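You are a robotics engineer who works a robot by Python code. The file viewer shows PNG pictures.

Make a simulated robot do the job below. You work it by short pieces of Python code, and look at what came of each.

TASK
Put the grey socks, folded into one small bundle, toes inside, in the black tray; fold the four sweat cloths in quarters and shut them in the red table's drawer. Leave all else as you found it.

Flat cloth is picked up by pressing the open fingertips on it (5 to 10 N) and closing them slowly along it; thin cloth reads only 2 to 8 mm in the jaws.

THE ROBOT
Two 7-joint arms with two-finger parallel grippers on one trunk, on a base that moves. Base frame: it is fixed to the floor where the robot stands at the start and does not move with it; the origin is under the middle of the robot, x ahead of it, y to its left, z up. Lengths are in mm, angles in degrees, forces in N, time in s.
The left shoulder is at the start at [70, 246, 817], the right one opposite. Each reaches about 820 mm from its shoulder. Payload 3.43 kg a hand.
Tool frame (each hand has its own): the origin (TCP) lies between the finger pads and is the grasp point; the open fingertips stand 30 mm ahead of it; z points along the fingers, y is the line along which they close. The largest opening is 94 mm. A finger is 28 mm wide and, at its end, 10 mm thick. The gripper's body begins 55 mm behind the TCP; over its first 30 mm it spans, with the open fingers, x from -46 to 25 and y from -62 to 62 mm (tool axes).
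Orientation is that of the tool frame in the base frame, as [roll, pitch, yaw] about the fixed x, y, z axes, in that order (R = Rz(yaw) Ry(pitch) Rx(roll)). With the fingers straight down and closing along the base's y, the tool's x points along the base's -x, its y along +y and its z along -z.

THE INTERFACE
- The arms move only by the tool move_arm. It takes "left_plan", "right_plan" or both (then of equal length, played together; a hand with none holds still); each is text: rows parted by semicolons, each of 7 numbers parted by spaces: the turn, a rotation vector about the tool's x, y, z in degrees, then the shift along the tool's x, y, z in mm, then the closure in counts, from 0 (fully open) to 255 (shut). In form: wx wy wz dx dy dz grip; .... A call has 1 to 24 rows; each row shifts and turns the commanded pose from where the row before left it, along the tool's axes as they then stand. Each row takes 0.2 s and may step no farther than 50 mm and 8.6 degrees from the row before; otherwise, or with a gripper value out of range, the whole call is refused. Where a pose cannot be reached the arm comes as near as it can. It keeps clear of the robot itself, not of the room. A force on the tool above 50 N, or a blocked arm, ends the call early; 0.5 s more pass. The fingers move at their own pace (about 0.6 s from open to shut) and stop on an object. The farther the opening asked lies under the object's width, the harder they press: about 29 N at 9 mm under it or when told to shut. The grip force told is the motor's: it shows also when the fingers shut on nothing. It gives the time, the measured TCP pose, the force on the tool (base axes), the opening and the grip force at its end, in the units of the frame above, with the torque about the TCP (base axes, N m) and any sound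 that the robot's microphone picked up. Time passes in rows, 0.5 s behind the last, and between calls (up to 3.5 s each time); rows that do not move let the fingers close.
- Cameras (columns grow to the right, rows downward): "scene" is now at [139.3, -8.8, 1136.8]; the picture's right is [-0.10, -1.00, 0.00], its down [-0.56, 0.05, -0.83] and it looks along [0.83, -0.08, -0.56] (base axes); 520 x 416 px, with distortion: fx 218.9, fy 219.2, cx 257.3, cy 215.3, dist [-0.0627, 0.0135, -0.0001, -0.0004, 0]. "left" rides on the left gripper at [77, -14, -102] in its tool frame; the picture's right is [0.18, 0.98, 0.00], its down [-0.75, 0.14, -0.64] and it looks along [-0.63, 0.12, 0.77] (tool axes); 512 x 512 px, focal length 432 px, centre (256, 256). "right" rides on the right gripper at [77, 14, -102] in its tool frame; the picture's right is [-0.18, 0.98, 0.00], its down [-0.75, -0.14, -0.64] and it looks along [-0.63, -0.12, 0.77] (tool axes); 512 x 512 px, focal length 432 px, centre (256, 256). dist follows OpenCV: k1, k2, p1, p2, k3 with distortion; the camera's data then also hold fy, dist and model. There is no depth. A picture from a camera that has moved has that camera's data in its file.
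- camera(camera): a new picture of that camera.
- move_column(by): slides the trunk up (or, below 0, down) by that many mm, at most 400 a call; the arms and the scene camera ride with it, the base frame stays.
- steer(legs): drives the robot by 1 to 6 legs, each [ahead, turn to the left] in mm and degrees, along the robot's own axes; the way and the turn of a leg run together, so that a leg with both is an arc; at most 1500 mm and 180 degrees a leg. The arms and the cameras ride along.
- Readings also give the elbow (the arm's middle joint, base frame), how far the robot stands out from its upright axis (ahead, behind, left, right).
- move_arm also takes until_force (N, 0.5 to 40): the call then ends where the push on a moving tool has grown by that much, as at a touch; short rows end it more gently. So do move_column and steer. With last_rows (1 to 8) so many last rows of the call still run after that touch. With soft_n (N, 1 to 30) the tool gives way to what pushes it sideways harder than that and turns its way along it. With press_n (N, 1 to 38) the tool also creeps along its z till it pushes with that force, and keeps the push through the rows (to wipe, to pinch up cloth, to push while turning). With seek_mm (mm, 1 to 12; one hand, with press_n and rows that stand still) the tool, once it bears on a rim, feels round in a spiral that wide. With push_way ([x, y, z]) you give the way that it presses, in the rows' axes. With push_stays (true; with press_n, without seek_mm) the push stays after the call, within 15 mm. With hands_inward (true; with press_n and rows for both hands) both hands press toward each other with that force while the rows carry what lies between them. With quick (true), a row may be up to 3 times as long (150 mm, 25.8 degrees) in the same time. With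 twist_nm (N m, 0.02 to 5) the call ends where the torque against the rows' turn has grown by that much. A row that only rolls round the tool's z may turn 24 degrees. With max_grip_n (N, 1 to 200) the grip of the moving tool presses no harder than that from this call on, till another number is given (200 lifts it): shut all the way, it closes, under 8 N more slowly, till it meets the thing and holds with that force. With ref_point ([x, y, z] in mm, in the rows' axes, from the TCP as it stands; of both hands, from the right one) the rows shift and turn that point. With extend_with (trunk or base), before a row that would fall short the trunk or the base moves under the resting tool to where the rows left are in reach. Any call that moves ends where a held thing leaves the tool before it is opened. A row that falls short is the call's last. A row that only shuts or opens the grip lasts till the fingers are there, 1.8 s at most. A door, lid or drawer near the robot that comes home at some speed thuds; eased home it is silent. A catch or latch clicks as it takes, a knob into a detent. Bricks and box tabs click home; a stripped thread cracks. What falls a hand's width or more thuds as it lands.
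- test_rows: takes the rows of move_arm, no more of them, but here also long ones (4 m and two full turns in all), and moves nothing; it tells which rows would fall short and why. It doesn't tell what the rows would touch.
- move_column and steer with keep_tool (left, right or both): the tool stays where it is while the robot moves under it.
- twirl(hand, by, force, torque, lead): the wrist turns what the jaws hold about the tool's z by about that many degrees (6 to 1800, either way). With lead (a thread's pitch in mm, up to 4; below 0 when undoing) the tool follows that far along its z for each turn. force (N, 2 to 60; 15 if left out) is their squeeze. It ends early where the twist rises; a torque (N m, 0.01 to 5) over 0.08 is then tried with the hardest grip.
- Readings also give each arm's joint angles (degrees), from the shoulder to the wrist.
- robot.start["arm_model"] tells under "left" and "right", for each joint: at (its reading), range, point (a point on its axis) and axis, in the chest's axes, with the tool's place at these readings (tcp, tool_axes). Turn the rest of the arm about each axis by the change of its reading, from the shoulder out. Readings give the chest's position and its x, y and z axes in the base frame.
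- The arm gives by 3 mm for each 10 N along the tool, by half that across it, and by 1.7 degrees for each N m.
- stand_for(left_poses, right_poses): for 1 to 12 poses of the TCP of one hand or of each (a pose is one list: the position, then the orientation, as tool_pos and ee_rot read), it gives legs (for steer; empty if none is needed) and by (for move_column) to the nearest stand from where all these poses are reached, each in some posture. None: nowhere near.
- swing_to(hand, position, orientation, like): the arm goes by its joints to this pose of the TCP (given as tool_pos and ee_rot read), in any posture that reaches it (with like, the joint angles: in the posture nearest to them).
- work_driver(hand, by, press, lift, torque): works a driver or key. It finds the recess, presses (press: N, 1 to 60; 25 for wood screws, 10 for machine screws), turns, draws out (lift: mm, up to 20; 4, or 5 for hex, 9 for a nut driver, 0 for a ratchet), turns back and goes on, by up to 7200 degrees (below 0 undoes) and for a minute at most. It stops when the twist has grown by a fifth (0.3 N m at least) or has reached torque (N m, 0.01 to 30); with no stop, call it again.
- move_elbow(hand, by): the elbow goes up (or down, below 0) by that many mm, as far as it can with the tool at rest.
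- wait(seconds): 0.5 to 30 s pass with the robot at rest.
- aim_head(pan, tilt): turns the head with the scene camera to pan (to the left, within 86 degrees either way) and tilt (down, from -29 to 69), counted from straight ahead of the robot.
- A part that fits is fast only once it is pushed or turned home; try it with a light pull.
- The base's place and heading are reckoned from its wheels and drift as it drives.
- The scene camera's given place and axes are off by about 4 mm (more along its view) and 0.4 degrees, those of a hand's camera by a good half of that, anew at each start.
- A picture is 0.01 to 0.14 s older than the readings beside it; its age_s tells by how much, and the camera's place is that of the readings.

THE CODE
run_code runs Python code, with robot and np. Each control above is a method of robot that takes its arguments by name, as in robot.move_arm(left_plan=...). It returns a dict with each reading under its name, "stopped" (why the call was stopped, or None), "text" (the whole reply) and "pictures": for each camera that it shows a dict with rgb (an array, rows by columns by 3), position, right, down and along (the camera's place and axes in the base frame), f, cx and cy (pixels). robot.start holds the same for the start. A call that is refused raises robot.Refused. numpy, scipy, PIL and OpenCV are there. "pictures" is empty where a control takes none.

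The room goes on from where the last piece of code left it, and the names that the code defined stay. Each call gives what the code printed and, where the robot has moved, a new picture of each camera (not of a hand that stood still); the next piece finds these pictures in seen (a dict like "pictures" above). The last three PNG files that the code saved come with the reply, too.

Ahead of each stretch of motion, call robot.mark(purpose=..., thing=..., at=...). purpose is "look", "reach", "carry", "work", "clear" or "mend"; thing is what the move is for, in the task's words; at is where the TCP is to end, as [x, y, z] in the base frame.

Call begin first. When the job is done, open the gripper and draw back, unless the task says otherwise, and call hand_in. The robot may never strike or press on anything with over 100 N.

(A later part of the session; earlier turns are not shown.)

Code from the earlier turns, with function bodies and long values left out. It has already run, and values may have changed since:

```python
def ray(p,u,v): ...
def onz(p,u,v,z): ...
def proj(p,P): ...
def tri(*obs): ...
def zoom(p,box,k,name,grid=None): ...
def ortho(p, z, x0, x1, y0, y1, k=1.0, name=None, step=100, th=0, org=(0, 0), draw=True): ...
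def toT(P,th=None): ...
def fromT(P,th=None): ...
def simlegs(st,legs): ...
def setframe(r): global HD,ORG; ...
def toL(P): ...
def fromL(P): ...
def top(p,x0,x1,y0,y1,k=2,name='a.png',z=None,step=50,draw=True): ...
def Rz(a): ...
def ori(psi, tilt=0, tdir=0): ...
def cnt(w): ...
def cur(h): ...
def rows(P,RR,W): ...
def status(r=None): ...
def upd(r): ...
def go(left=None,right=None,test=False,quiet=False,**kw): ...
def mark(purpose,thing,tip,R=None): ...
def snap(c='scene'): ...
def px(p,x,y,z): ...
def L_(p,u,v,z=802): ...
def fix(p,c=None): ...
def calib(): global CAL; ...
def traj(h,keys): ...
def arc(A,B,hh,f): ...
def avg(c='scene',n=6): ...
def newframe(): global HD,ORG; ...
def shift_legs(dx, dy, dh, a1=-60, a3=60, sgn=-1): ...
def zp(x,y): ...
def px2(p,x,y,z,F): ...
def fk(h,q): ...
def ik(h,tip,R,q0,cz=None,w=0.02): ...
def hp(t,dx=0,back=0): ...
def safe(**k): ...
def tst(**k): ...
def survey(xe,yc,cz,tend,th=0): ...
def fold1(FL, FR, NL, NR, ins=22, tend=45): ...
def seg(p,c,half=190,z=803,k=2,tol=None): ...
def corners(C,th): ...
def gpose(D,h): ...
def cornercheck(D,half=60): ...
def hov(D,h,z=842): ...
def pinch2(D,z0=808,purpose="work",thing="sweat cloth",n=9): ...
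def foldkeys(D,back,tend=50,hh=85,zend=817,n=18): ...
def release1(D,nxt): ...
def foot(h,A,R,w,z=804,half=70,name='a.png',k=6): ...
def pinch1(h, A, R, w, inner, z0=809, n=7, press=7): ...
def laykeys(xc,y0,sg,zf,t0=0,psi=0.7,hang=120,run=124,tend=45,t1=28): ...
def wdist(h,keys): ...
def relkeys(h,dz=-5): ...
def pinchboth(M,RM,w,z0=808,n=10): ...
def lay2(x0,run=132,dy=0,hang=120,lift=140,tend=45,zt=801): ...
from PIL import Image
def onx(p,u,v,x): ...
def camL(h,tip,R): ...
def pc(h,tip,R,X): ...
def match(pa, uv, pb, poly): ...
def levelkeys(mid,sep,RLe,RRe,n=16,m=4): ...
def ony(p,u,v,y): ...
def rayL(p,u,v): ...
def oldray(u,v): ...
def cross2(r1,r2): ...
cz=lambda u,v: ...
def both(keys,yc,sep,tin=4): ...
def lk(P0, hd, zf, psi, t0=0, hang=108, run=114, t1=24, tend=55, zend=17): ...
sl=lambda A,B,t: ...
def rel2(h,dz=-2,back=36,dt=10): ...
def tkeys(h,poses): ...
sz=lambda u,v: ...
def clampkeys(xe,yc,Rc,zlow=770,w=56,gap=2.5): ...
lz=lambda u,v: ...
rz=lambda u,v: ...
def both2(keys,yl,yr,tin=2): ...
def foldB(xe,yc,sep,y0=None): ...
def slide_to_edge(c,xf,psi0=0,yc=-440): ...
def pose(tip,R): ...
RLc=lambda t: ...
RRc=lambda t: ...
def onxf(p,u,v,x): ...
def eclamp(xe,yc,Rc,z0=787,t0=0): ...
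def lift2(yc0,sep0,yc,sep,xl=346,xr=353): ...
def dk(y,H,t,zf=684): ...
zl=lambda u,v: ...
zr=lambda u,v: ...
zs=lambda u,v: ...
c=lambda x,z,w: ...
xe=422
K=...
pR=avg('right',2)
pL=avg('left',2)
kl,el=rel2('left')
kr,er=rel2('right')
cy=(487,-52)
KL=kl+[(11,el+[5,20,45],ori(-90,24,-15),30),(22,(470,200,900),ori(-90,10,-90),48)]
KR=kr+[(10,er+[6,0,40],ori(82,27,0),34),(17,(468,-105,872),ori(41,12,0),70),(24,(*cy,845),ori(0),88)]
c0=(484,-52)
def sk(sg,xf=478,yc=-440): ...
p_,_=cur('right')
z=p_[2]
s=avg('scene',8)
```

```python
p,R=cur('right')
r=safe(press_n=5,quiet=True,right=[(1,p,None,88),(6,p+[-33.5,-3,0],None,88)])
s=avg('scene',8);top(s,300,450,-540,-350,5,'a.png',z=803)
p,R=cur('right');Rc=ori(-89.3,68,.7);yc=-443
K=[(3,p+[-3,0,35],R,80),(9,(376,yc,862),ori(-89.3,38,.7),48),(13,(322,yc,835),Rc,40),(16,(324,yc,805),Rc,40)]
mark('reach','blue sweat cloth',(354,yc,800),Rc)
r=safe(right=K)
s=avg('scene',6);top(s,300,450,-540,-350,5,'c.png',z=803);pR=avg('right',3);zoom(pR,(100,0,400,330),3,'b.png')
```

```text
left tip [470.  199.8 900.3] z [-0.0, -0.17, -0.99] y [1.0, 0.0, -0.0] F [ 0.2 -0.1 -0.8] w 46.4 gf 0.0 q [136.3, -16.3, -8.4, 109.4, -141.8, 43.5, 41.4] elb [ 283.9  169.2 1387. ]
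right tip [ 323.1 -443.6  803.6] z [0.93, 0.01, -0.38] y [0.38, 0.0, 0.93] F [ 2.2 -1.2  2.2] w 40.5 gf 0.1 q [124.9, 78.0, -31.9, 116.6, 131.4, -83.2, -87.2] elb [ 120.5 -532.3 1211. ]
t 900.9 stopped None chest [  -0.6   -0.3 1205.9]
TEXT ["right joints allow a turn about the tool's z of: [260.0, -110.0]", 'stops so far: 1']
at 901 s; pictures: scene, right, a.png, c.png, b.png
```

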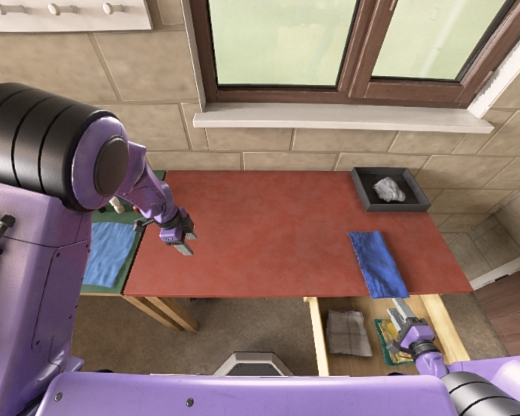

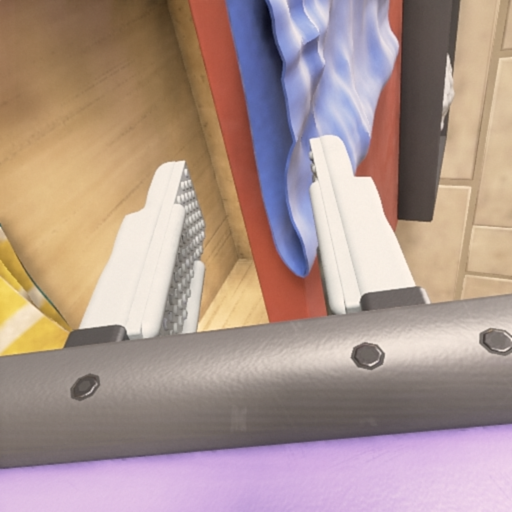

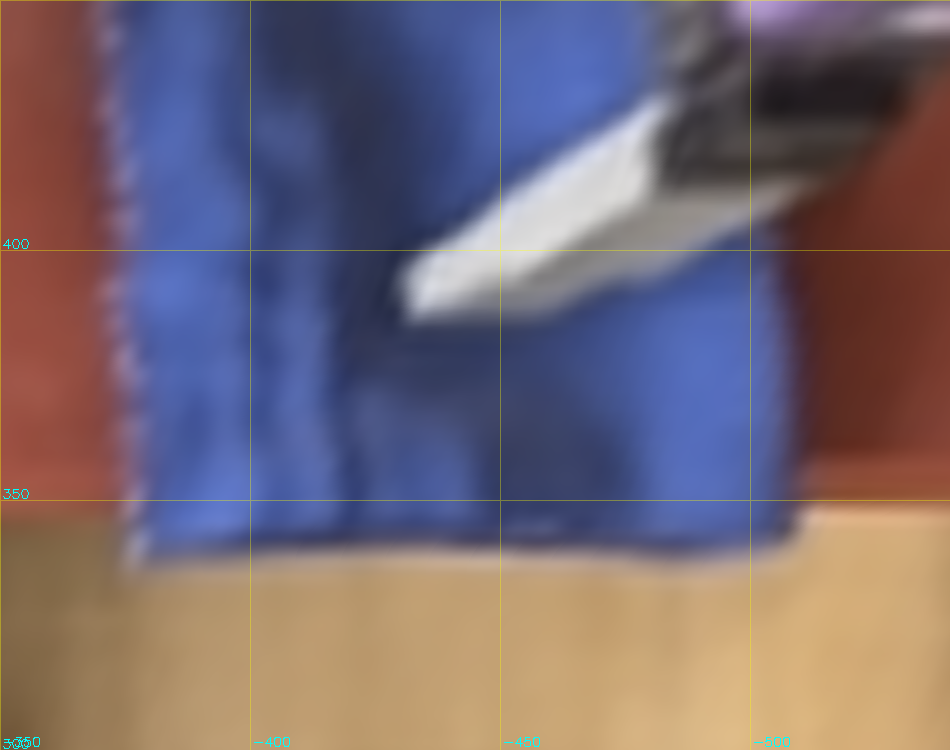

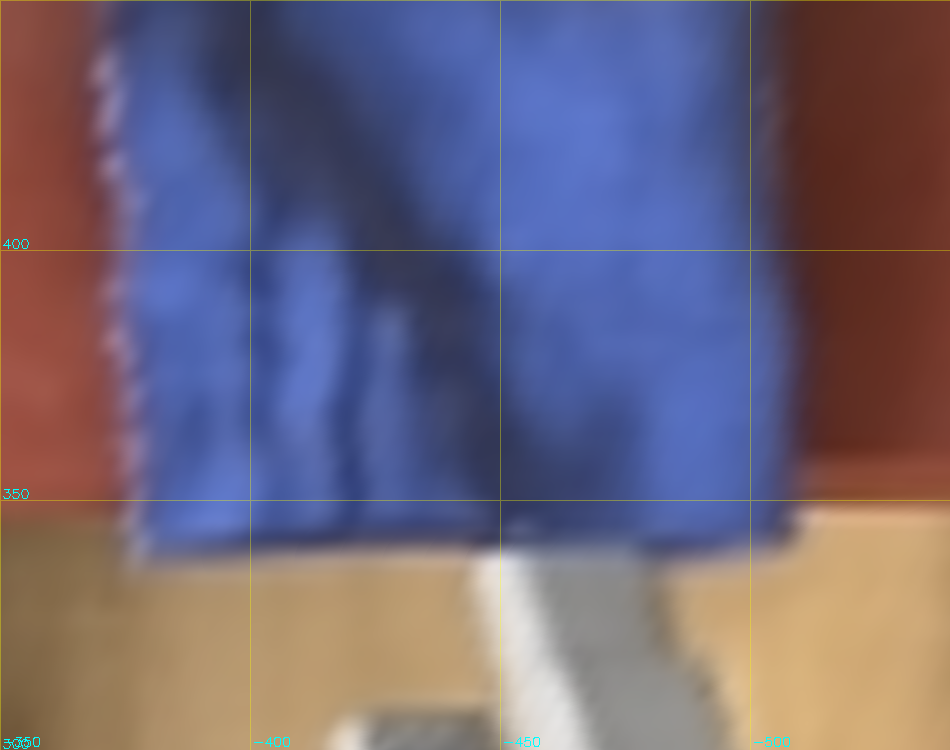

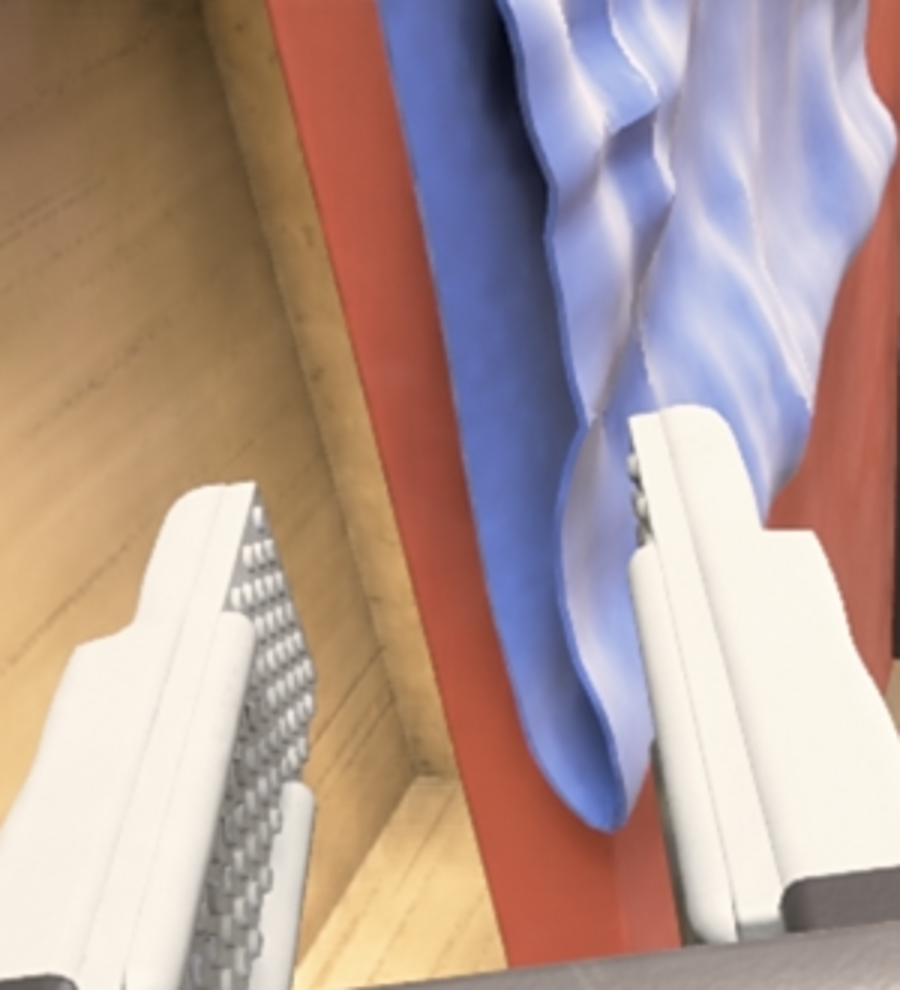

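```python
for uv in [(248,115),(254,150),(262,195)]: print('low',onxf(pR,*uv,340),onxf(pR,*uv,344))
for uv in [(287,110),(295,140),(287,170),(288,205)]: print('up',onxf(pR,*uv,341),onxf(pR,*uv,345))
```

```text
low [ 340.  -425.4  797.1] [ 344.  -427.1  795. ]
low [ 340.  -439.1  796.7] [ 344.  -441.2  794.6]
low [ 340.  -459.1  796.2] [ 344.  -461.8  794.1]
up [ 341.  -424.4  811.7] [ 345.  -426.1  810.1]
up [ 341.  -435.5  813.1] [ 345.  -437.5  811.6]
up [ 341.  -447.8  808.3] [ 345.  -450.1  806.6]
up [ 341.  -463.9  806.4] [ 345.  -466.7  804.6]
at 901 s; pictures: none, as the robot has not moved
```

```python
yv=Rc[:,1]*-np.sign(Rc[2,1]);c=lambda x,z,w:np.array([x,-443,z])-yv*w/2
r=safe(right=[(4,c(355,785,40),Rc,40),(7,c(355,796,20),Rc,20),(8,c(355,799,4),Rc,0),(11,None,None,0)]);pR=avg('right',3);zoom(pR,(150,0,350,260),4,'b.png')
```

```text
left tip [470.  200.4 900.1] z [-0.0, -0.17, -0.98] y [1.0, 0.0, -0.0] F [-0.3  0.3 -0.7] w 46.4 gf 0.1 q [136.3, -16.3, -8.4, 109.4, -141.8, 43.5, 41.4] elb [ 283.9  169.2 1387. ]
right tip [ 357.  -442.8  802.3] z [0.93, 0.01, -0.37] y [0.37, 0.0, 0.93] F [ 2.8 -1.2  6.6] w 3.0 gf 29.1 q [123.0, 79.1, -24.2, 114.8, 131.1, -76.6, -90.5] elb [ 120.5 -532.3 1206.1]
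t 903.1 stopped None chest [  -0.5    0.4 1205.8]
TEXT ["right joints allow a turn about the tool's z of: [260.0, -110.0]", 'stops so far: 1']
at 903 s; pictures: scene, right, b.png
```

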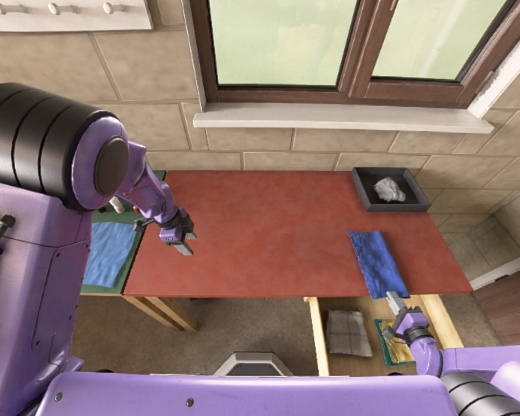

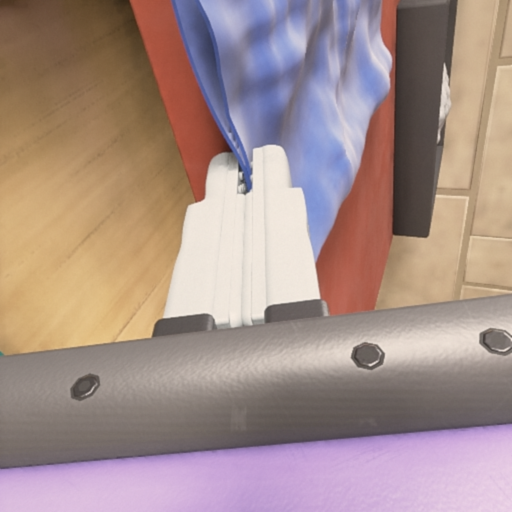

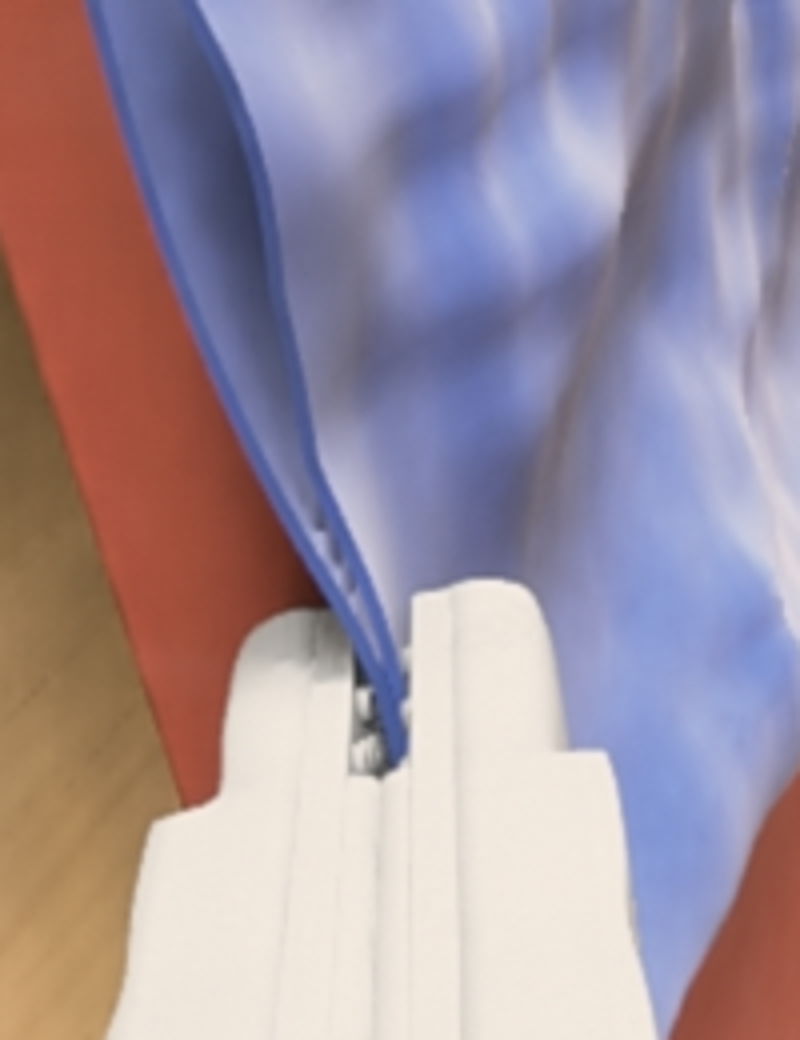

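```python
def dk2(x,y,H,t,zf=686): return (x,y,zf+H), ori(0.7,abs(t),-89.3 if t<0 else 90.7)
for D_ in (140,180,220):
    x=261+D_
    P=[((372,-446,920),ori(-89.3,32,.7)),((372,-446,1040),ori(-89.3,8,.7)),((x-20,-420,1010),ori(-45,5,-45))]+[dk2(x,*k) for k in [(-392,275,-9),(-396,236,-4),(-342,217,0),(-310,197,0),(-269,156,0),(-240,118,0),(-290,107,9),(-318,92,18),(-340,67,28),(-353,40,36),(-360,16,42),(-400,32,48),(-410,90,28),(-420,170,5)]]
    a=tkeys('right',P)
    Q=[((x-150,-428,850),ori(0,10,0)),((20+D_-30,-428,810),ori(0,22,0)),((20+D_-22,-428,722),ori(0,28,0)),((160+D_,-428,722),ori(0,38,0)),((315+D_,-428,722),ori(0,48,0))]
    b=tkeys('right',P+Q)
    print(D_,a[:200],'|',b[:200])
```

```text
140 every row is in reach | every row is in reach
180 every row is in reach | every row is in reach
220 every row is in reach | every row is in reach
at 903 s; pictures: scene
```

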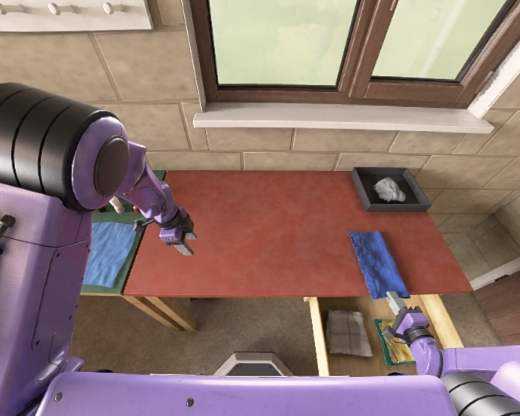

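```python
mark('carry','blue sweat cloth',(261,-392,965),ori(.7,9,-89.3))
K=[(2,(354,-443,824),Rc,0),(8,(392,-440,922),ori(-89.3,32,.7),0),(13,(434,-430,1035),ori(-86,6,.7),0),(16,(440,-420,1062),ori(-68,0,.7),0)]
r=safe(right=K,quiet=True)
r=robot.steer(legs=[[-180,0]]);upd(r);newframe();status(r)
s=avg('scene',6);top(s,150,600,-700,-150,2,'c.png',z=686);pR=avg('right',3)
```

```text
left tip [471.  200.1 901. ] z [-0.0, -0.17, -0.99] y [1.0, -0.0, -0.0] F [ 0.3  0.3 -1.4] w 46.4 gf 0.0 q [136.7, -12.0, -5.7, 109.3, -147.8, 40.1, 46.9] elb [ 288.1  189.3 1393. ]
right tip [ 441.3 -420.8 1060.8] z [-0.01, -0.0, -1.0] y [0.93, 0.37, -0.01] F [ 0.2 -0.4 -0.3] w 2.7 gf 29.3 q [147.5, -12.9, -39.7, 107.6, 53.4, -68.5, 36.2] elb [ 245.2 -200.3 1436. ]
t 909.8 stopped None chest [   0.     0.  1206.6]
TEXT ['stops so far: 1']
at 911 s; pictures: scene, right, left, c.png
```

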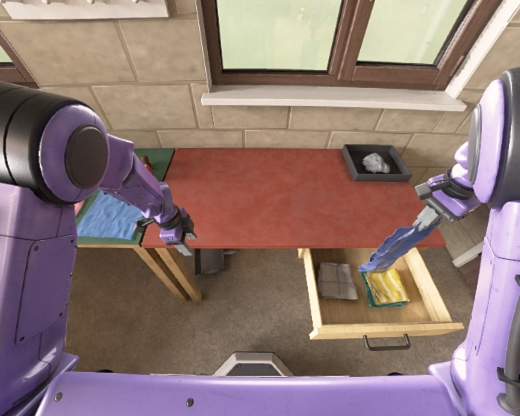

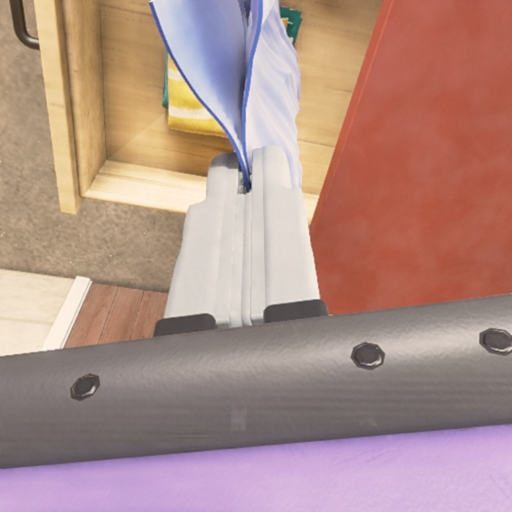

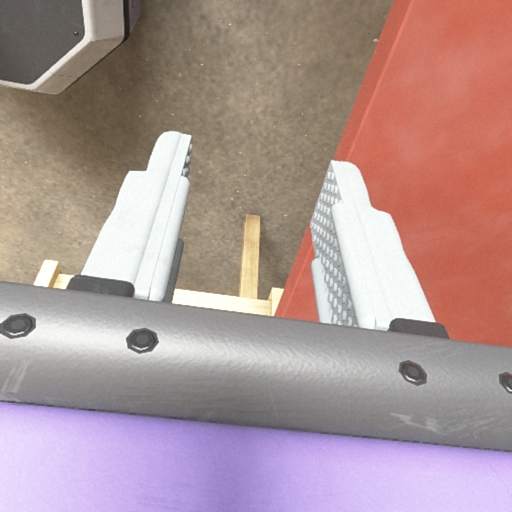

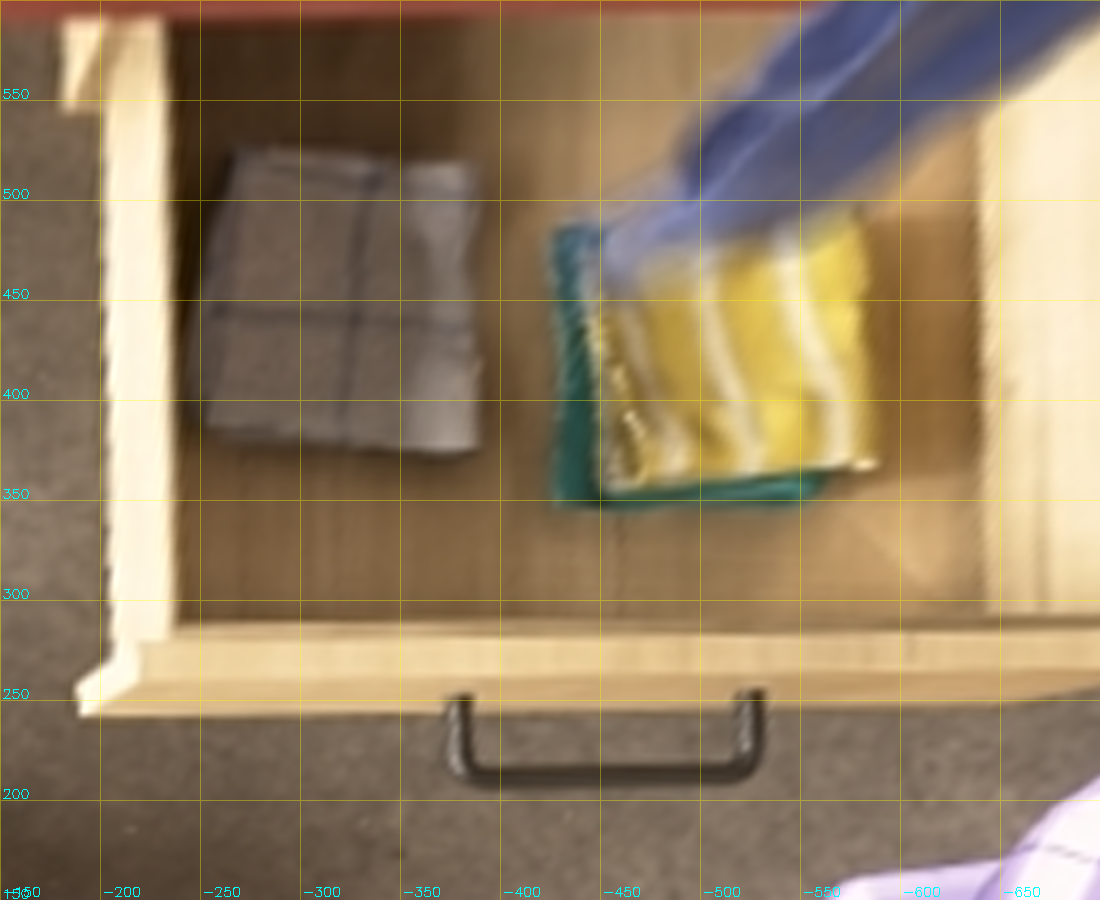

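```python
x=449
P=[dk2(x,*k) for k in [(-394,285,-9),(-398,236,-4),(-344,217,0),(-312,197,0),(-271,156,0),(-242,118,0),(-290,107,9),(-318,92,18),(-340,67,28),(-353,40,36),(-360,16,42),(-400,32,48),(-410,90,28),(-420,170,5)]]
print(tkeys('right',P))
p,R=P[0];mark('carry','blue sweat cloth',p,R)
r=safe(right=[(5,(446,-405,1015),ori(-34,4,-89),0),(11,p,R,0)])
robot.wait(seconds=1)
pR=avg('right',3);s=avg('scene',6);zoom(s,(290,190,470,350),5.5,'a.png')
```

```text
every row is in reach
left tip [472.5 200.  900.1] z [-0.0, -0.17, -0.99] y [1.0, 0.0, -0.0] F [ 0.5 -0.2 -1.4] w 46.4 gf 0.0 q [136.7, -12.0, -5.7, 109.3, -147.8, 40.1, 46.9] elb [ 288.1  189.3 1393. ]
right tip [ 450.  -394.1  970.2] z [0.0, -0.15, -0.99] y [-0.02, 0.99, -0.15] F [-0.  -1.4  0.3] w 2.7 gf 28.9 q [143.8, -9.9, -25.1, 113.2, 34.6, -41.6, -24.7] elb [ 263.2 -209.  1422. ]
t 916.6 stopped None chest [   2.1   -0.1 1206.4]
TEXT ["right joints allow a turn about the tool's z of: [40.0, -230.0]", 'stops so far: 1']
at 918 s; pictures: scene, right, a.png
```

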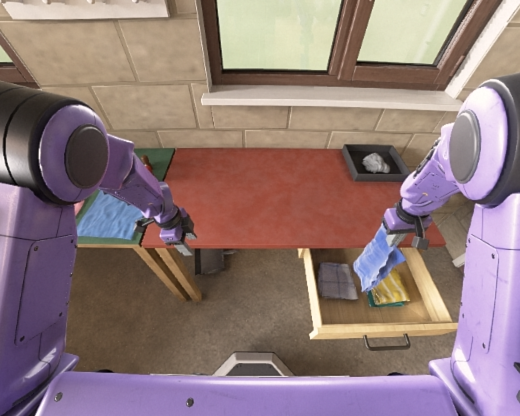

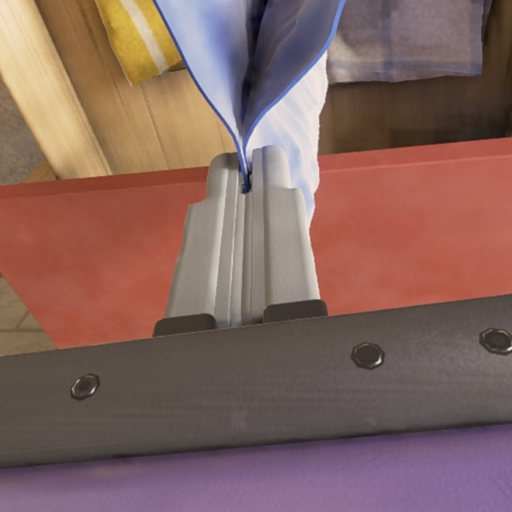

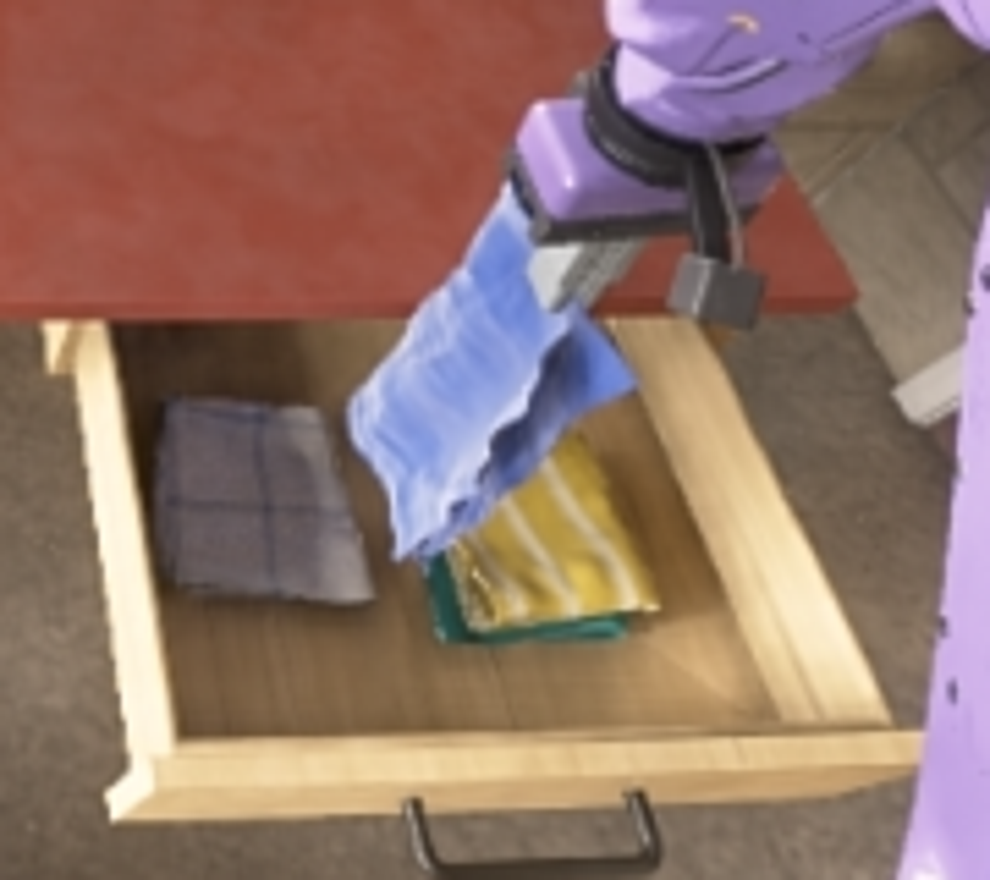

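```python
print(L_(s,353.6,266,728),L_(s,361.8,291.5,728))
K=[]
for n,y,H,t in [(2,-386,258,-6),(4,-384,236,-3),(8,-334,217,0),(10,-304,197,0),(14,-265,156,0),(18,-238,118,0)]:
    p,R=dk2(x,y,H,t);K.append((n,p,R,0))
mark('work','blue sweat cloth',K[-1][1],K[-1][2])
r=safe(right=K)
s=avg('scene',6);zoom(s,(290,210,470,350),5.5,'a.png');top(s,300,600,-650,-150,2.2,'c.png',z=688)
```

```text
[ 487.9 -385.1  728. ] [ 388.2 -390.3  728. ]
left tip [472.6 200.1 900.1] z [-0.0, -0.17, -0.98] y [1.0, 0.0, -0.0] F [ 0.5 -0.5 -1.2] w 46.4 gf 0.0 q [136.8, -12.0, -5.7, 109.4, -147.8, 40.1, 46.9] elb [ 288.1  189.3 1393. ]
right tip [ 449.9 -238.5  803.5] z [-0.0, -0.01, -1.0] y [-0.01, 1.0, -0.01] F [-0.5 -0.2  0.4] w 2.7 gf 28.4 q [122.2, -11.4, -5.7, 107.1, 41.0, -21.4, -22.6] elb [ 328.2 -192.1 1333. ]
t 921.7 stopped None chest [   2.1    0.1 1206.3]
TEXT ["right joints allow a turn about the tool's z of: [60.0, -240.0]", 'stops so far: 1']
at 922 s; pictures: scene, right, a.png, c.png
```

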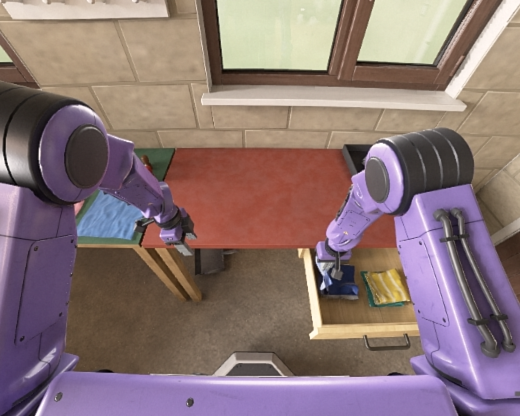

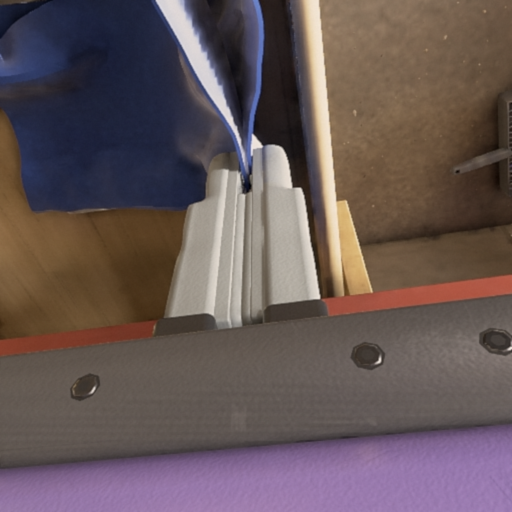

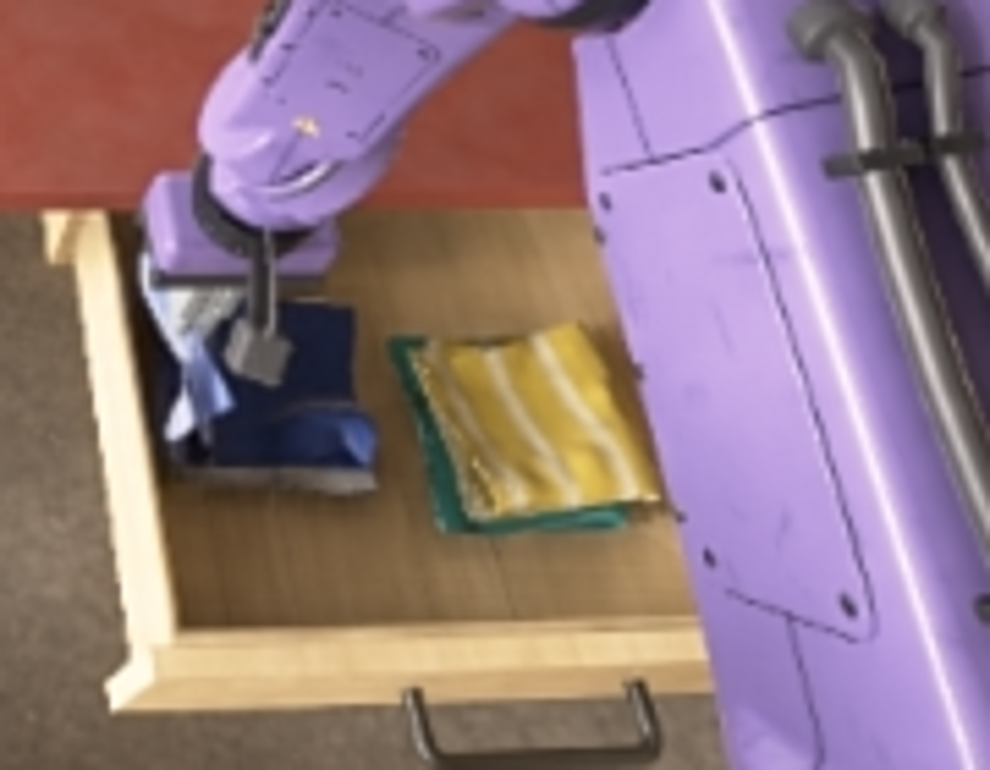

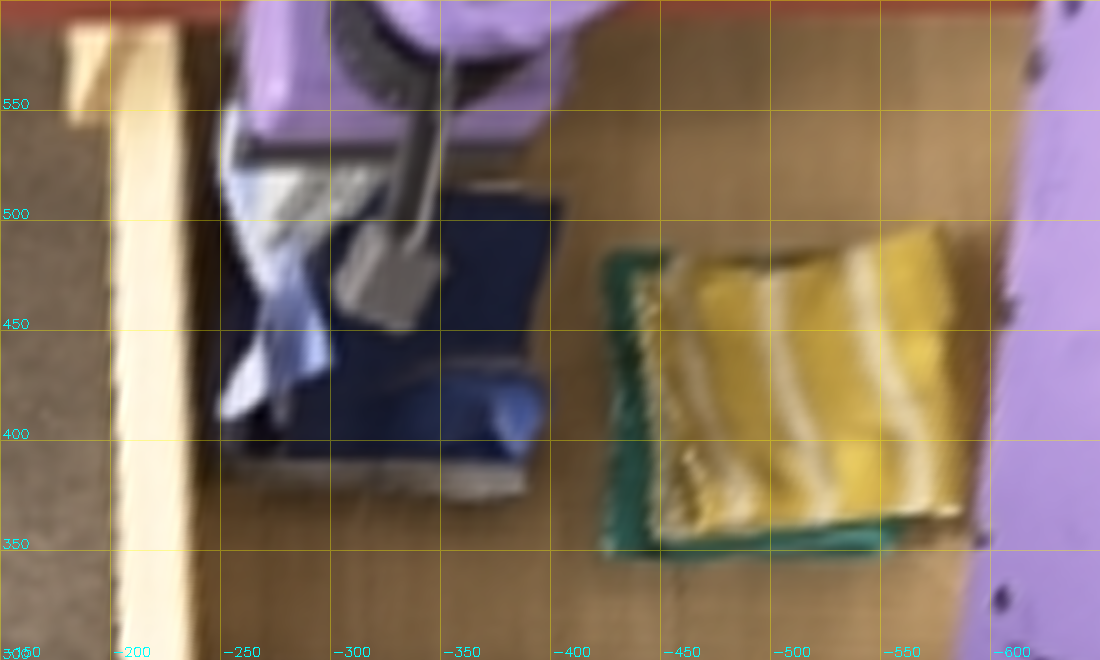

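```python
s=avg('scene',16);im=Image.fromarray(s['rgb']).crop((315,258,372,305)).resize((57*18,47*18),Image.BICUBIC)
a=np.asarray(im).astype(float)/255;Image.fromarray((np.clip(a**0.6,0,1)*255).astype(np.uint8)).save('a.png')
pR=avg('right',8);a=pR['rgb'][0:240,0:300].astype(float)/255;Image.fromarray((np.clip(a**0.6,0,1)*255).astype(np.uint8)).resize((1050,840),Image.BICUBIC).save('b.png')
```

```text
at 922 s; pictures: a.png, b.png
```

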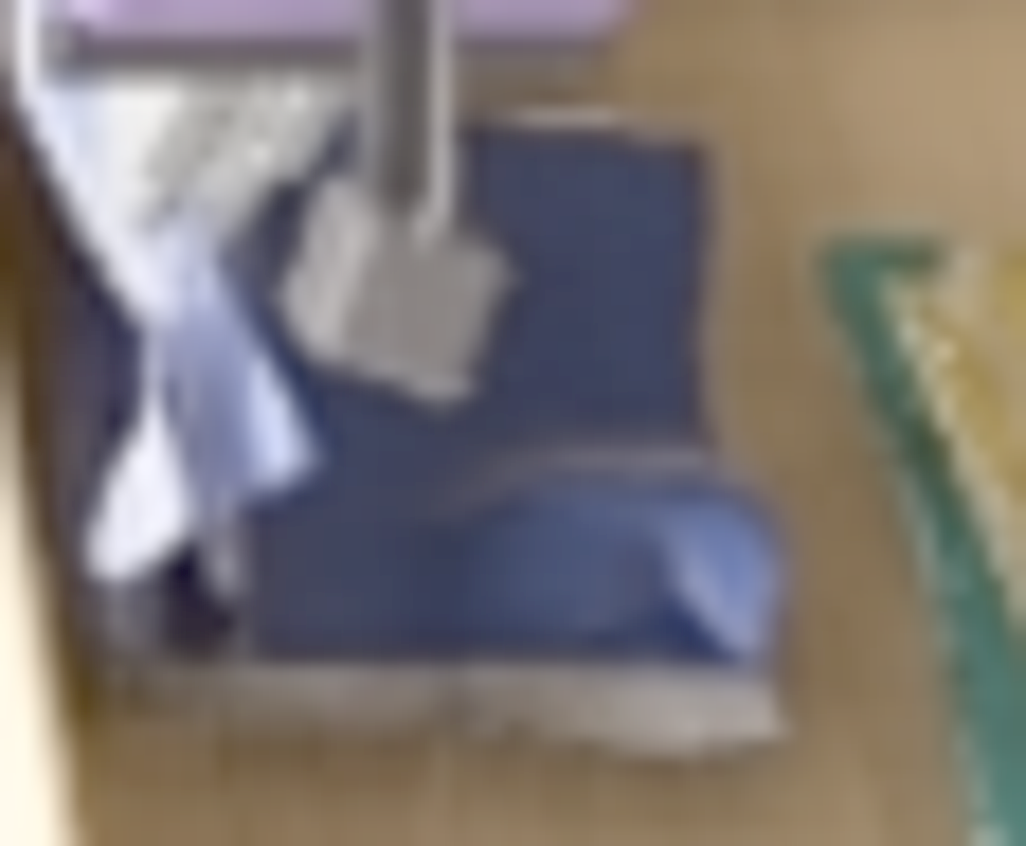

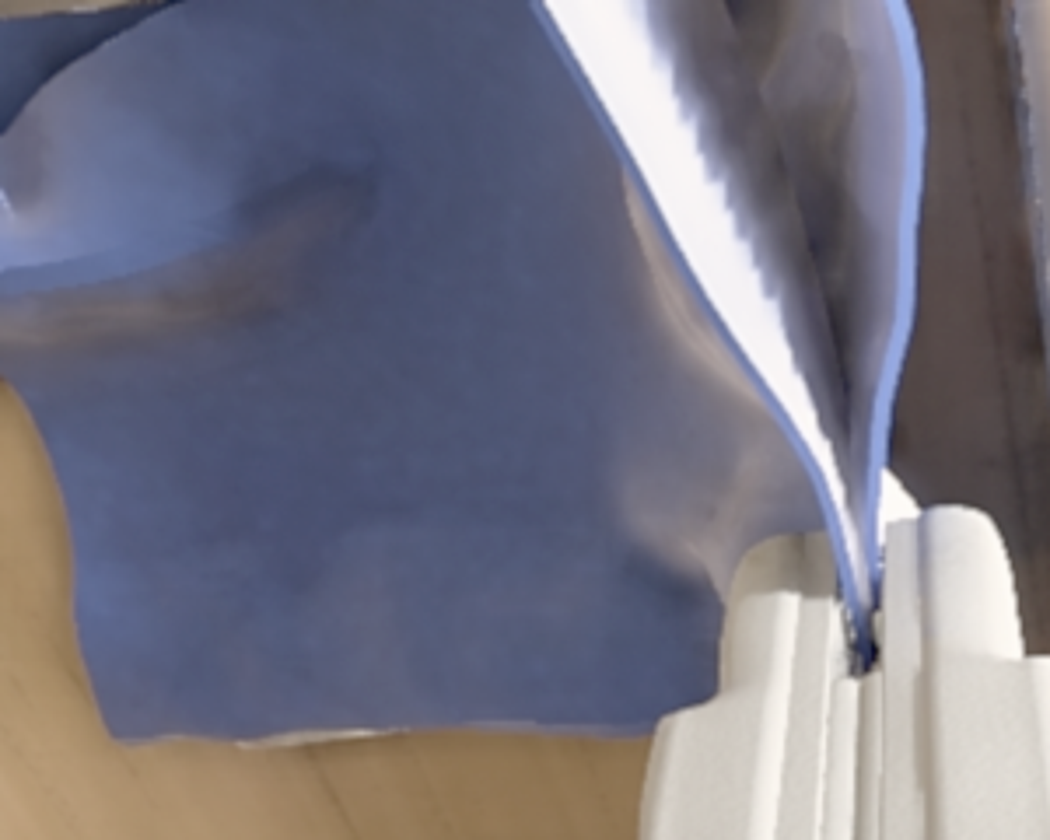

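```python
yE=-393;K=[]
for n,o,H,t in [(3,128,114,0),(6,98,107,9),(9,70,92,18),(12,49,67,28),(15,34,41,36),(18,24,18,42)]:
    p,R=dk2(450,yE+o,H,t);K.append((n,p,R,0))
mark('work','blue sweat cloth',K[-1][1],K[-1][2])
r=safe(right=K)
s=avg('scene',6);zoom(s,(290,210,470,350),5.5,'a.png');top(s,300,600,-650,-150,2.2,'c.png',z=692)
```

```text
left tip [472.5 199.9 900.2] z [-0.0, -0.17, -0.98] y [1.0, 0.0, -0.0] F [ 0.2  0.1 -0.8] w 46.4 gf 0.1 q [136.8, -12.0, -5.7, 109.4, -147.9, 40.2, 46.9] elb [ 287.1  189.1 1393. ]
right tip [ 450.4 -368.6  703.3] z [-0.01, 0.67, -0.74] y [-0.01, 0.74, 0.67] F [ 1.4  0.8 -0.1] w 2.7 gf 29.2 q [82.8, 39.7, 11.8, 57.3, 47.5, -69.7, -41.8] elb [ 292.6 -426.4 1149. ]
t 926.0 stopped None chest [   2.    -0.  1205.8]
TEXT ["right joints allow a turn about the tool's z of: [220.0, -140.0]", 'stops so far: 1']
at 926 s; pictures: scene, right, a.png, c.png
```

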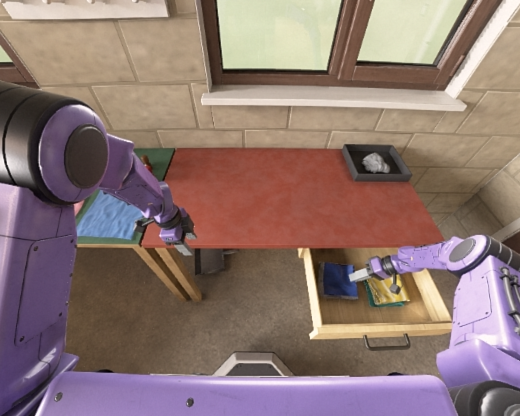

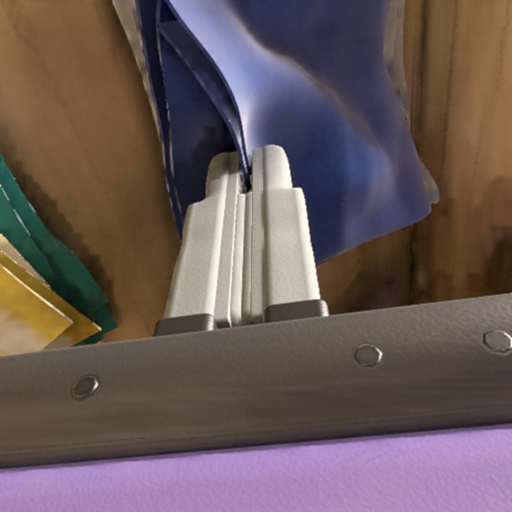

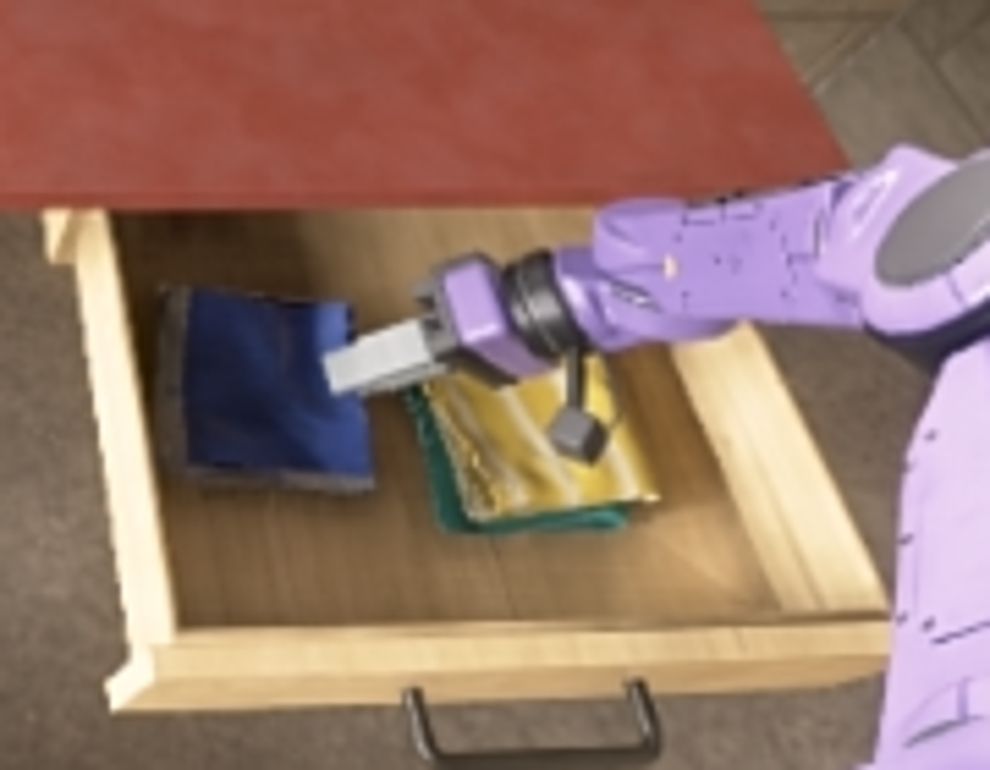

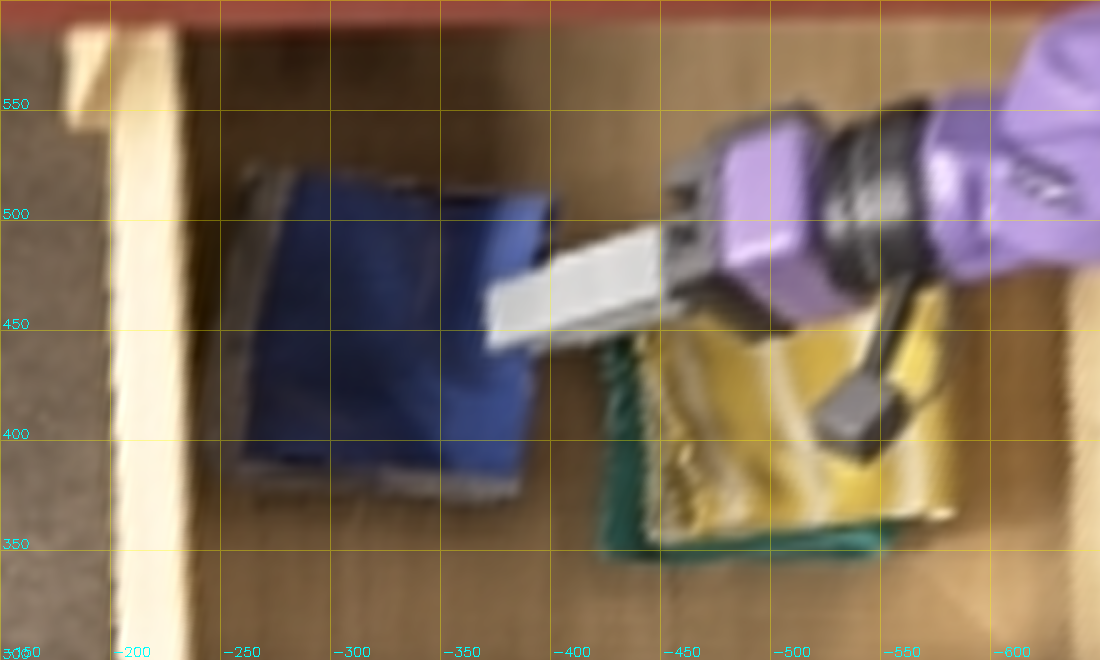

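```python
p,R=cur('right')
mark('clear','blue sweat cloth',(330,-438,860))
u=R[:,1]*np.sign(R[2,1]);a=p+[0,-2,-2];b=a+8*u
K=[(1,a,R,0),(3,b,R,18),(7,b+[0,-34,12],ori(.7,46,90.7),18),(10,(440,-418,780),ori(.7,28,85),18),(16,(340,-434,850),ori(.7,12,10),6)]
r=safe(right=K)
s=avg('scene',10);zoom(s,(290,210,470,360),5.5,'a.png');top(s,180,600,-700,-150,2,'c.png',z=700)
```

```text
left tip [472.6 200.1 900.1] z [-0.0, -0.17, -0.98] y [1.0, 0.0, -0.0] F [ 0.2  0.  -1. ] w 46.4 gf 0.0 q [136.6, -11.9, -5.7, 109.3, -147.7, 40.0, 46.8] elb [ 288.1  189.3 1393. ]
right tip [ 339.7 -433.6  850.4] z [0.2, 0.03, -0.98] y [-0.02, 1.0, 0.03] F [ 0.5 -0.8  0.2] w 6.8 gf 0.0 q [150.1, 36.1, -31.9, 128.3, 23.5, -0.3, -70.9] elb [ 205.7 -430.2 1389. ]
t 930.1 stopped None chest [   2.2    0.1 1207.3]
TEXT ["right joints allow a turn about the tool's z of: [360.0, -280.0]", 'stops so far: 1']
at 930 s; pictures: scene, right, a.png, c.png
```

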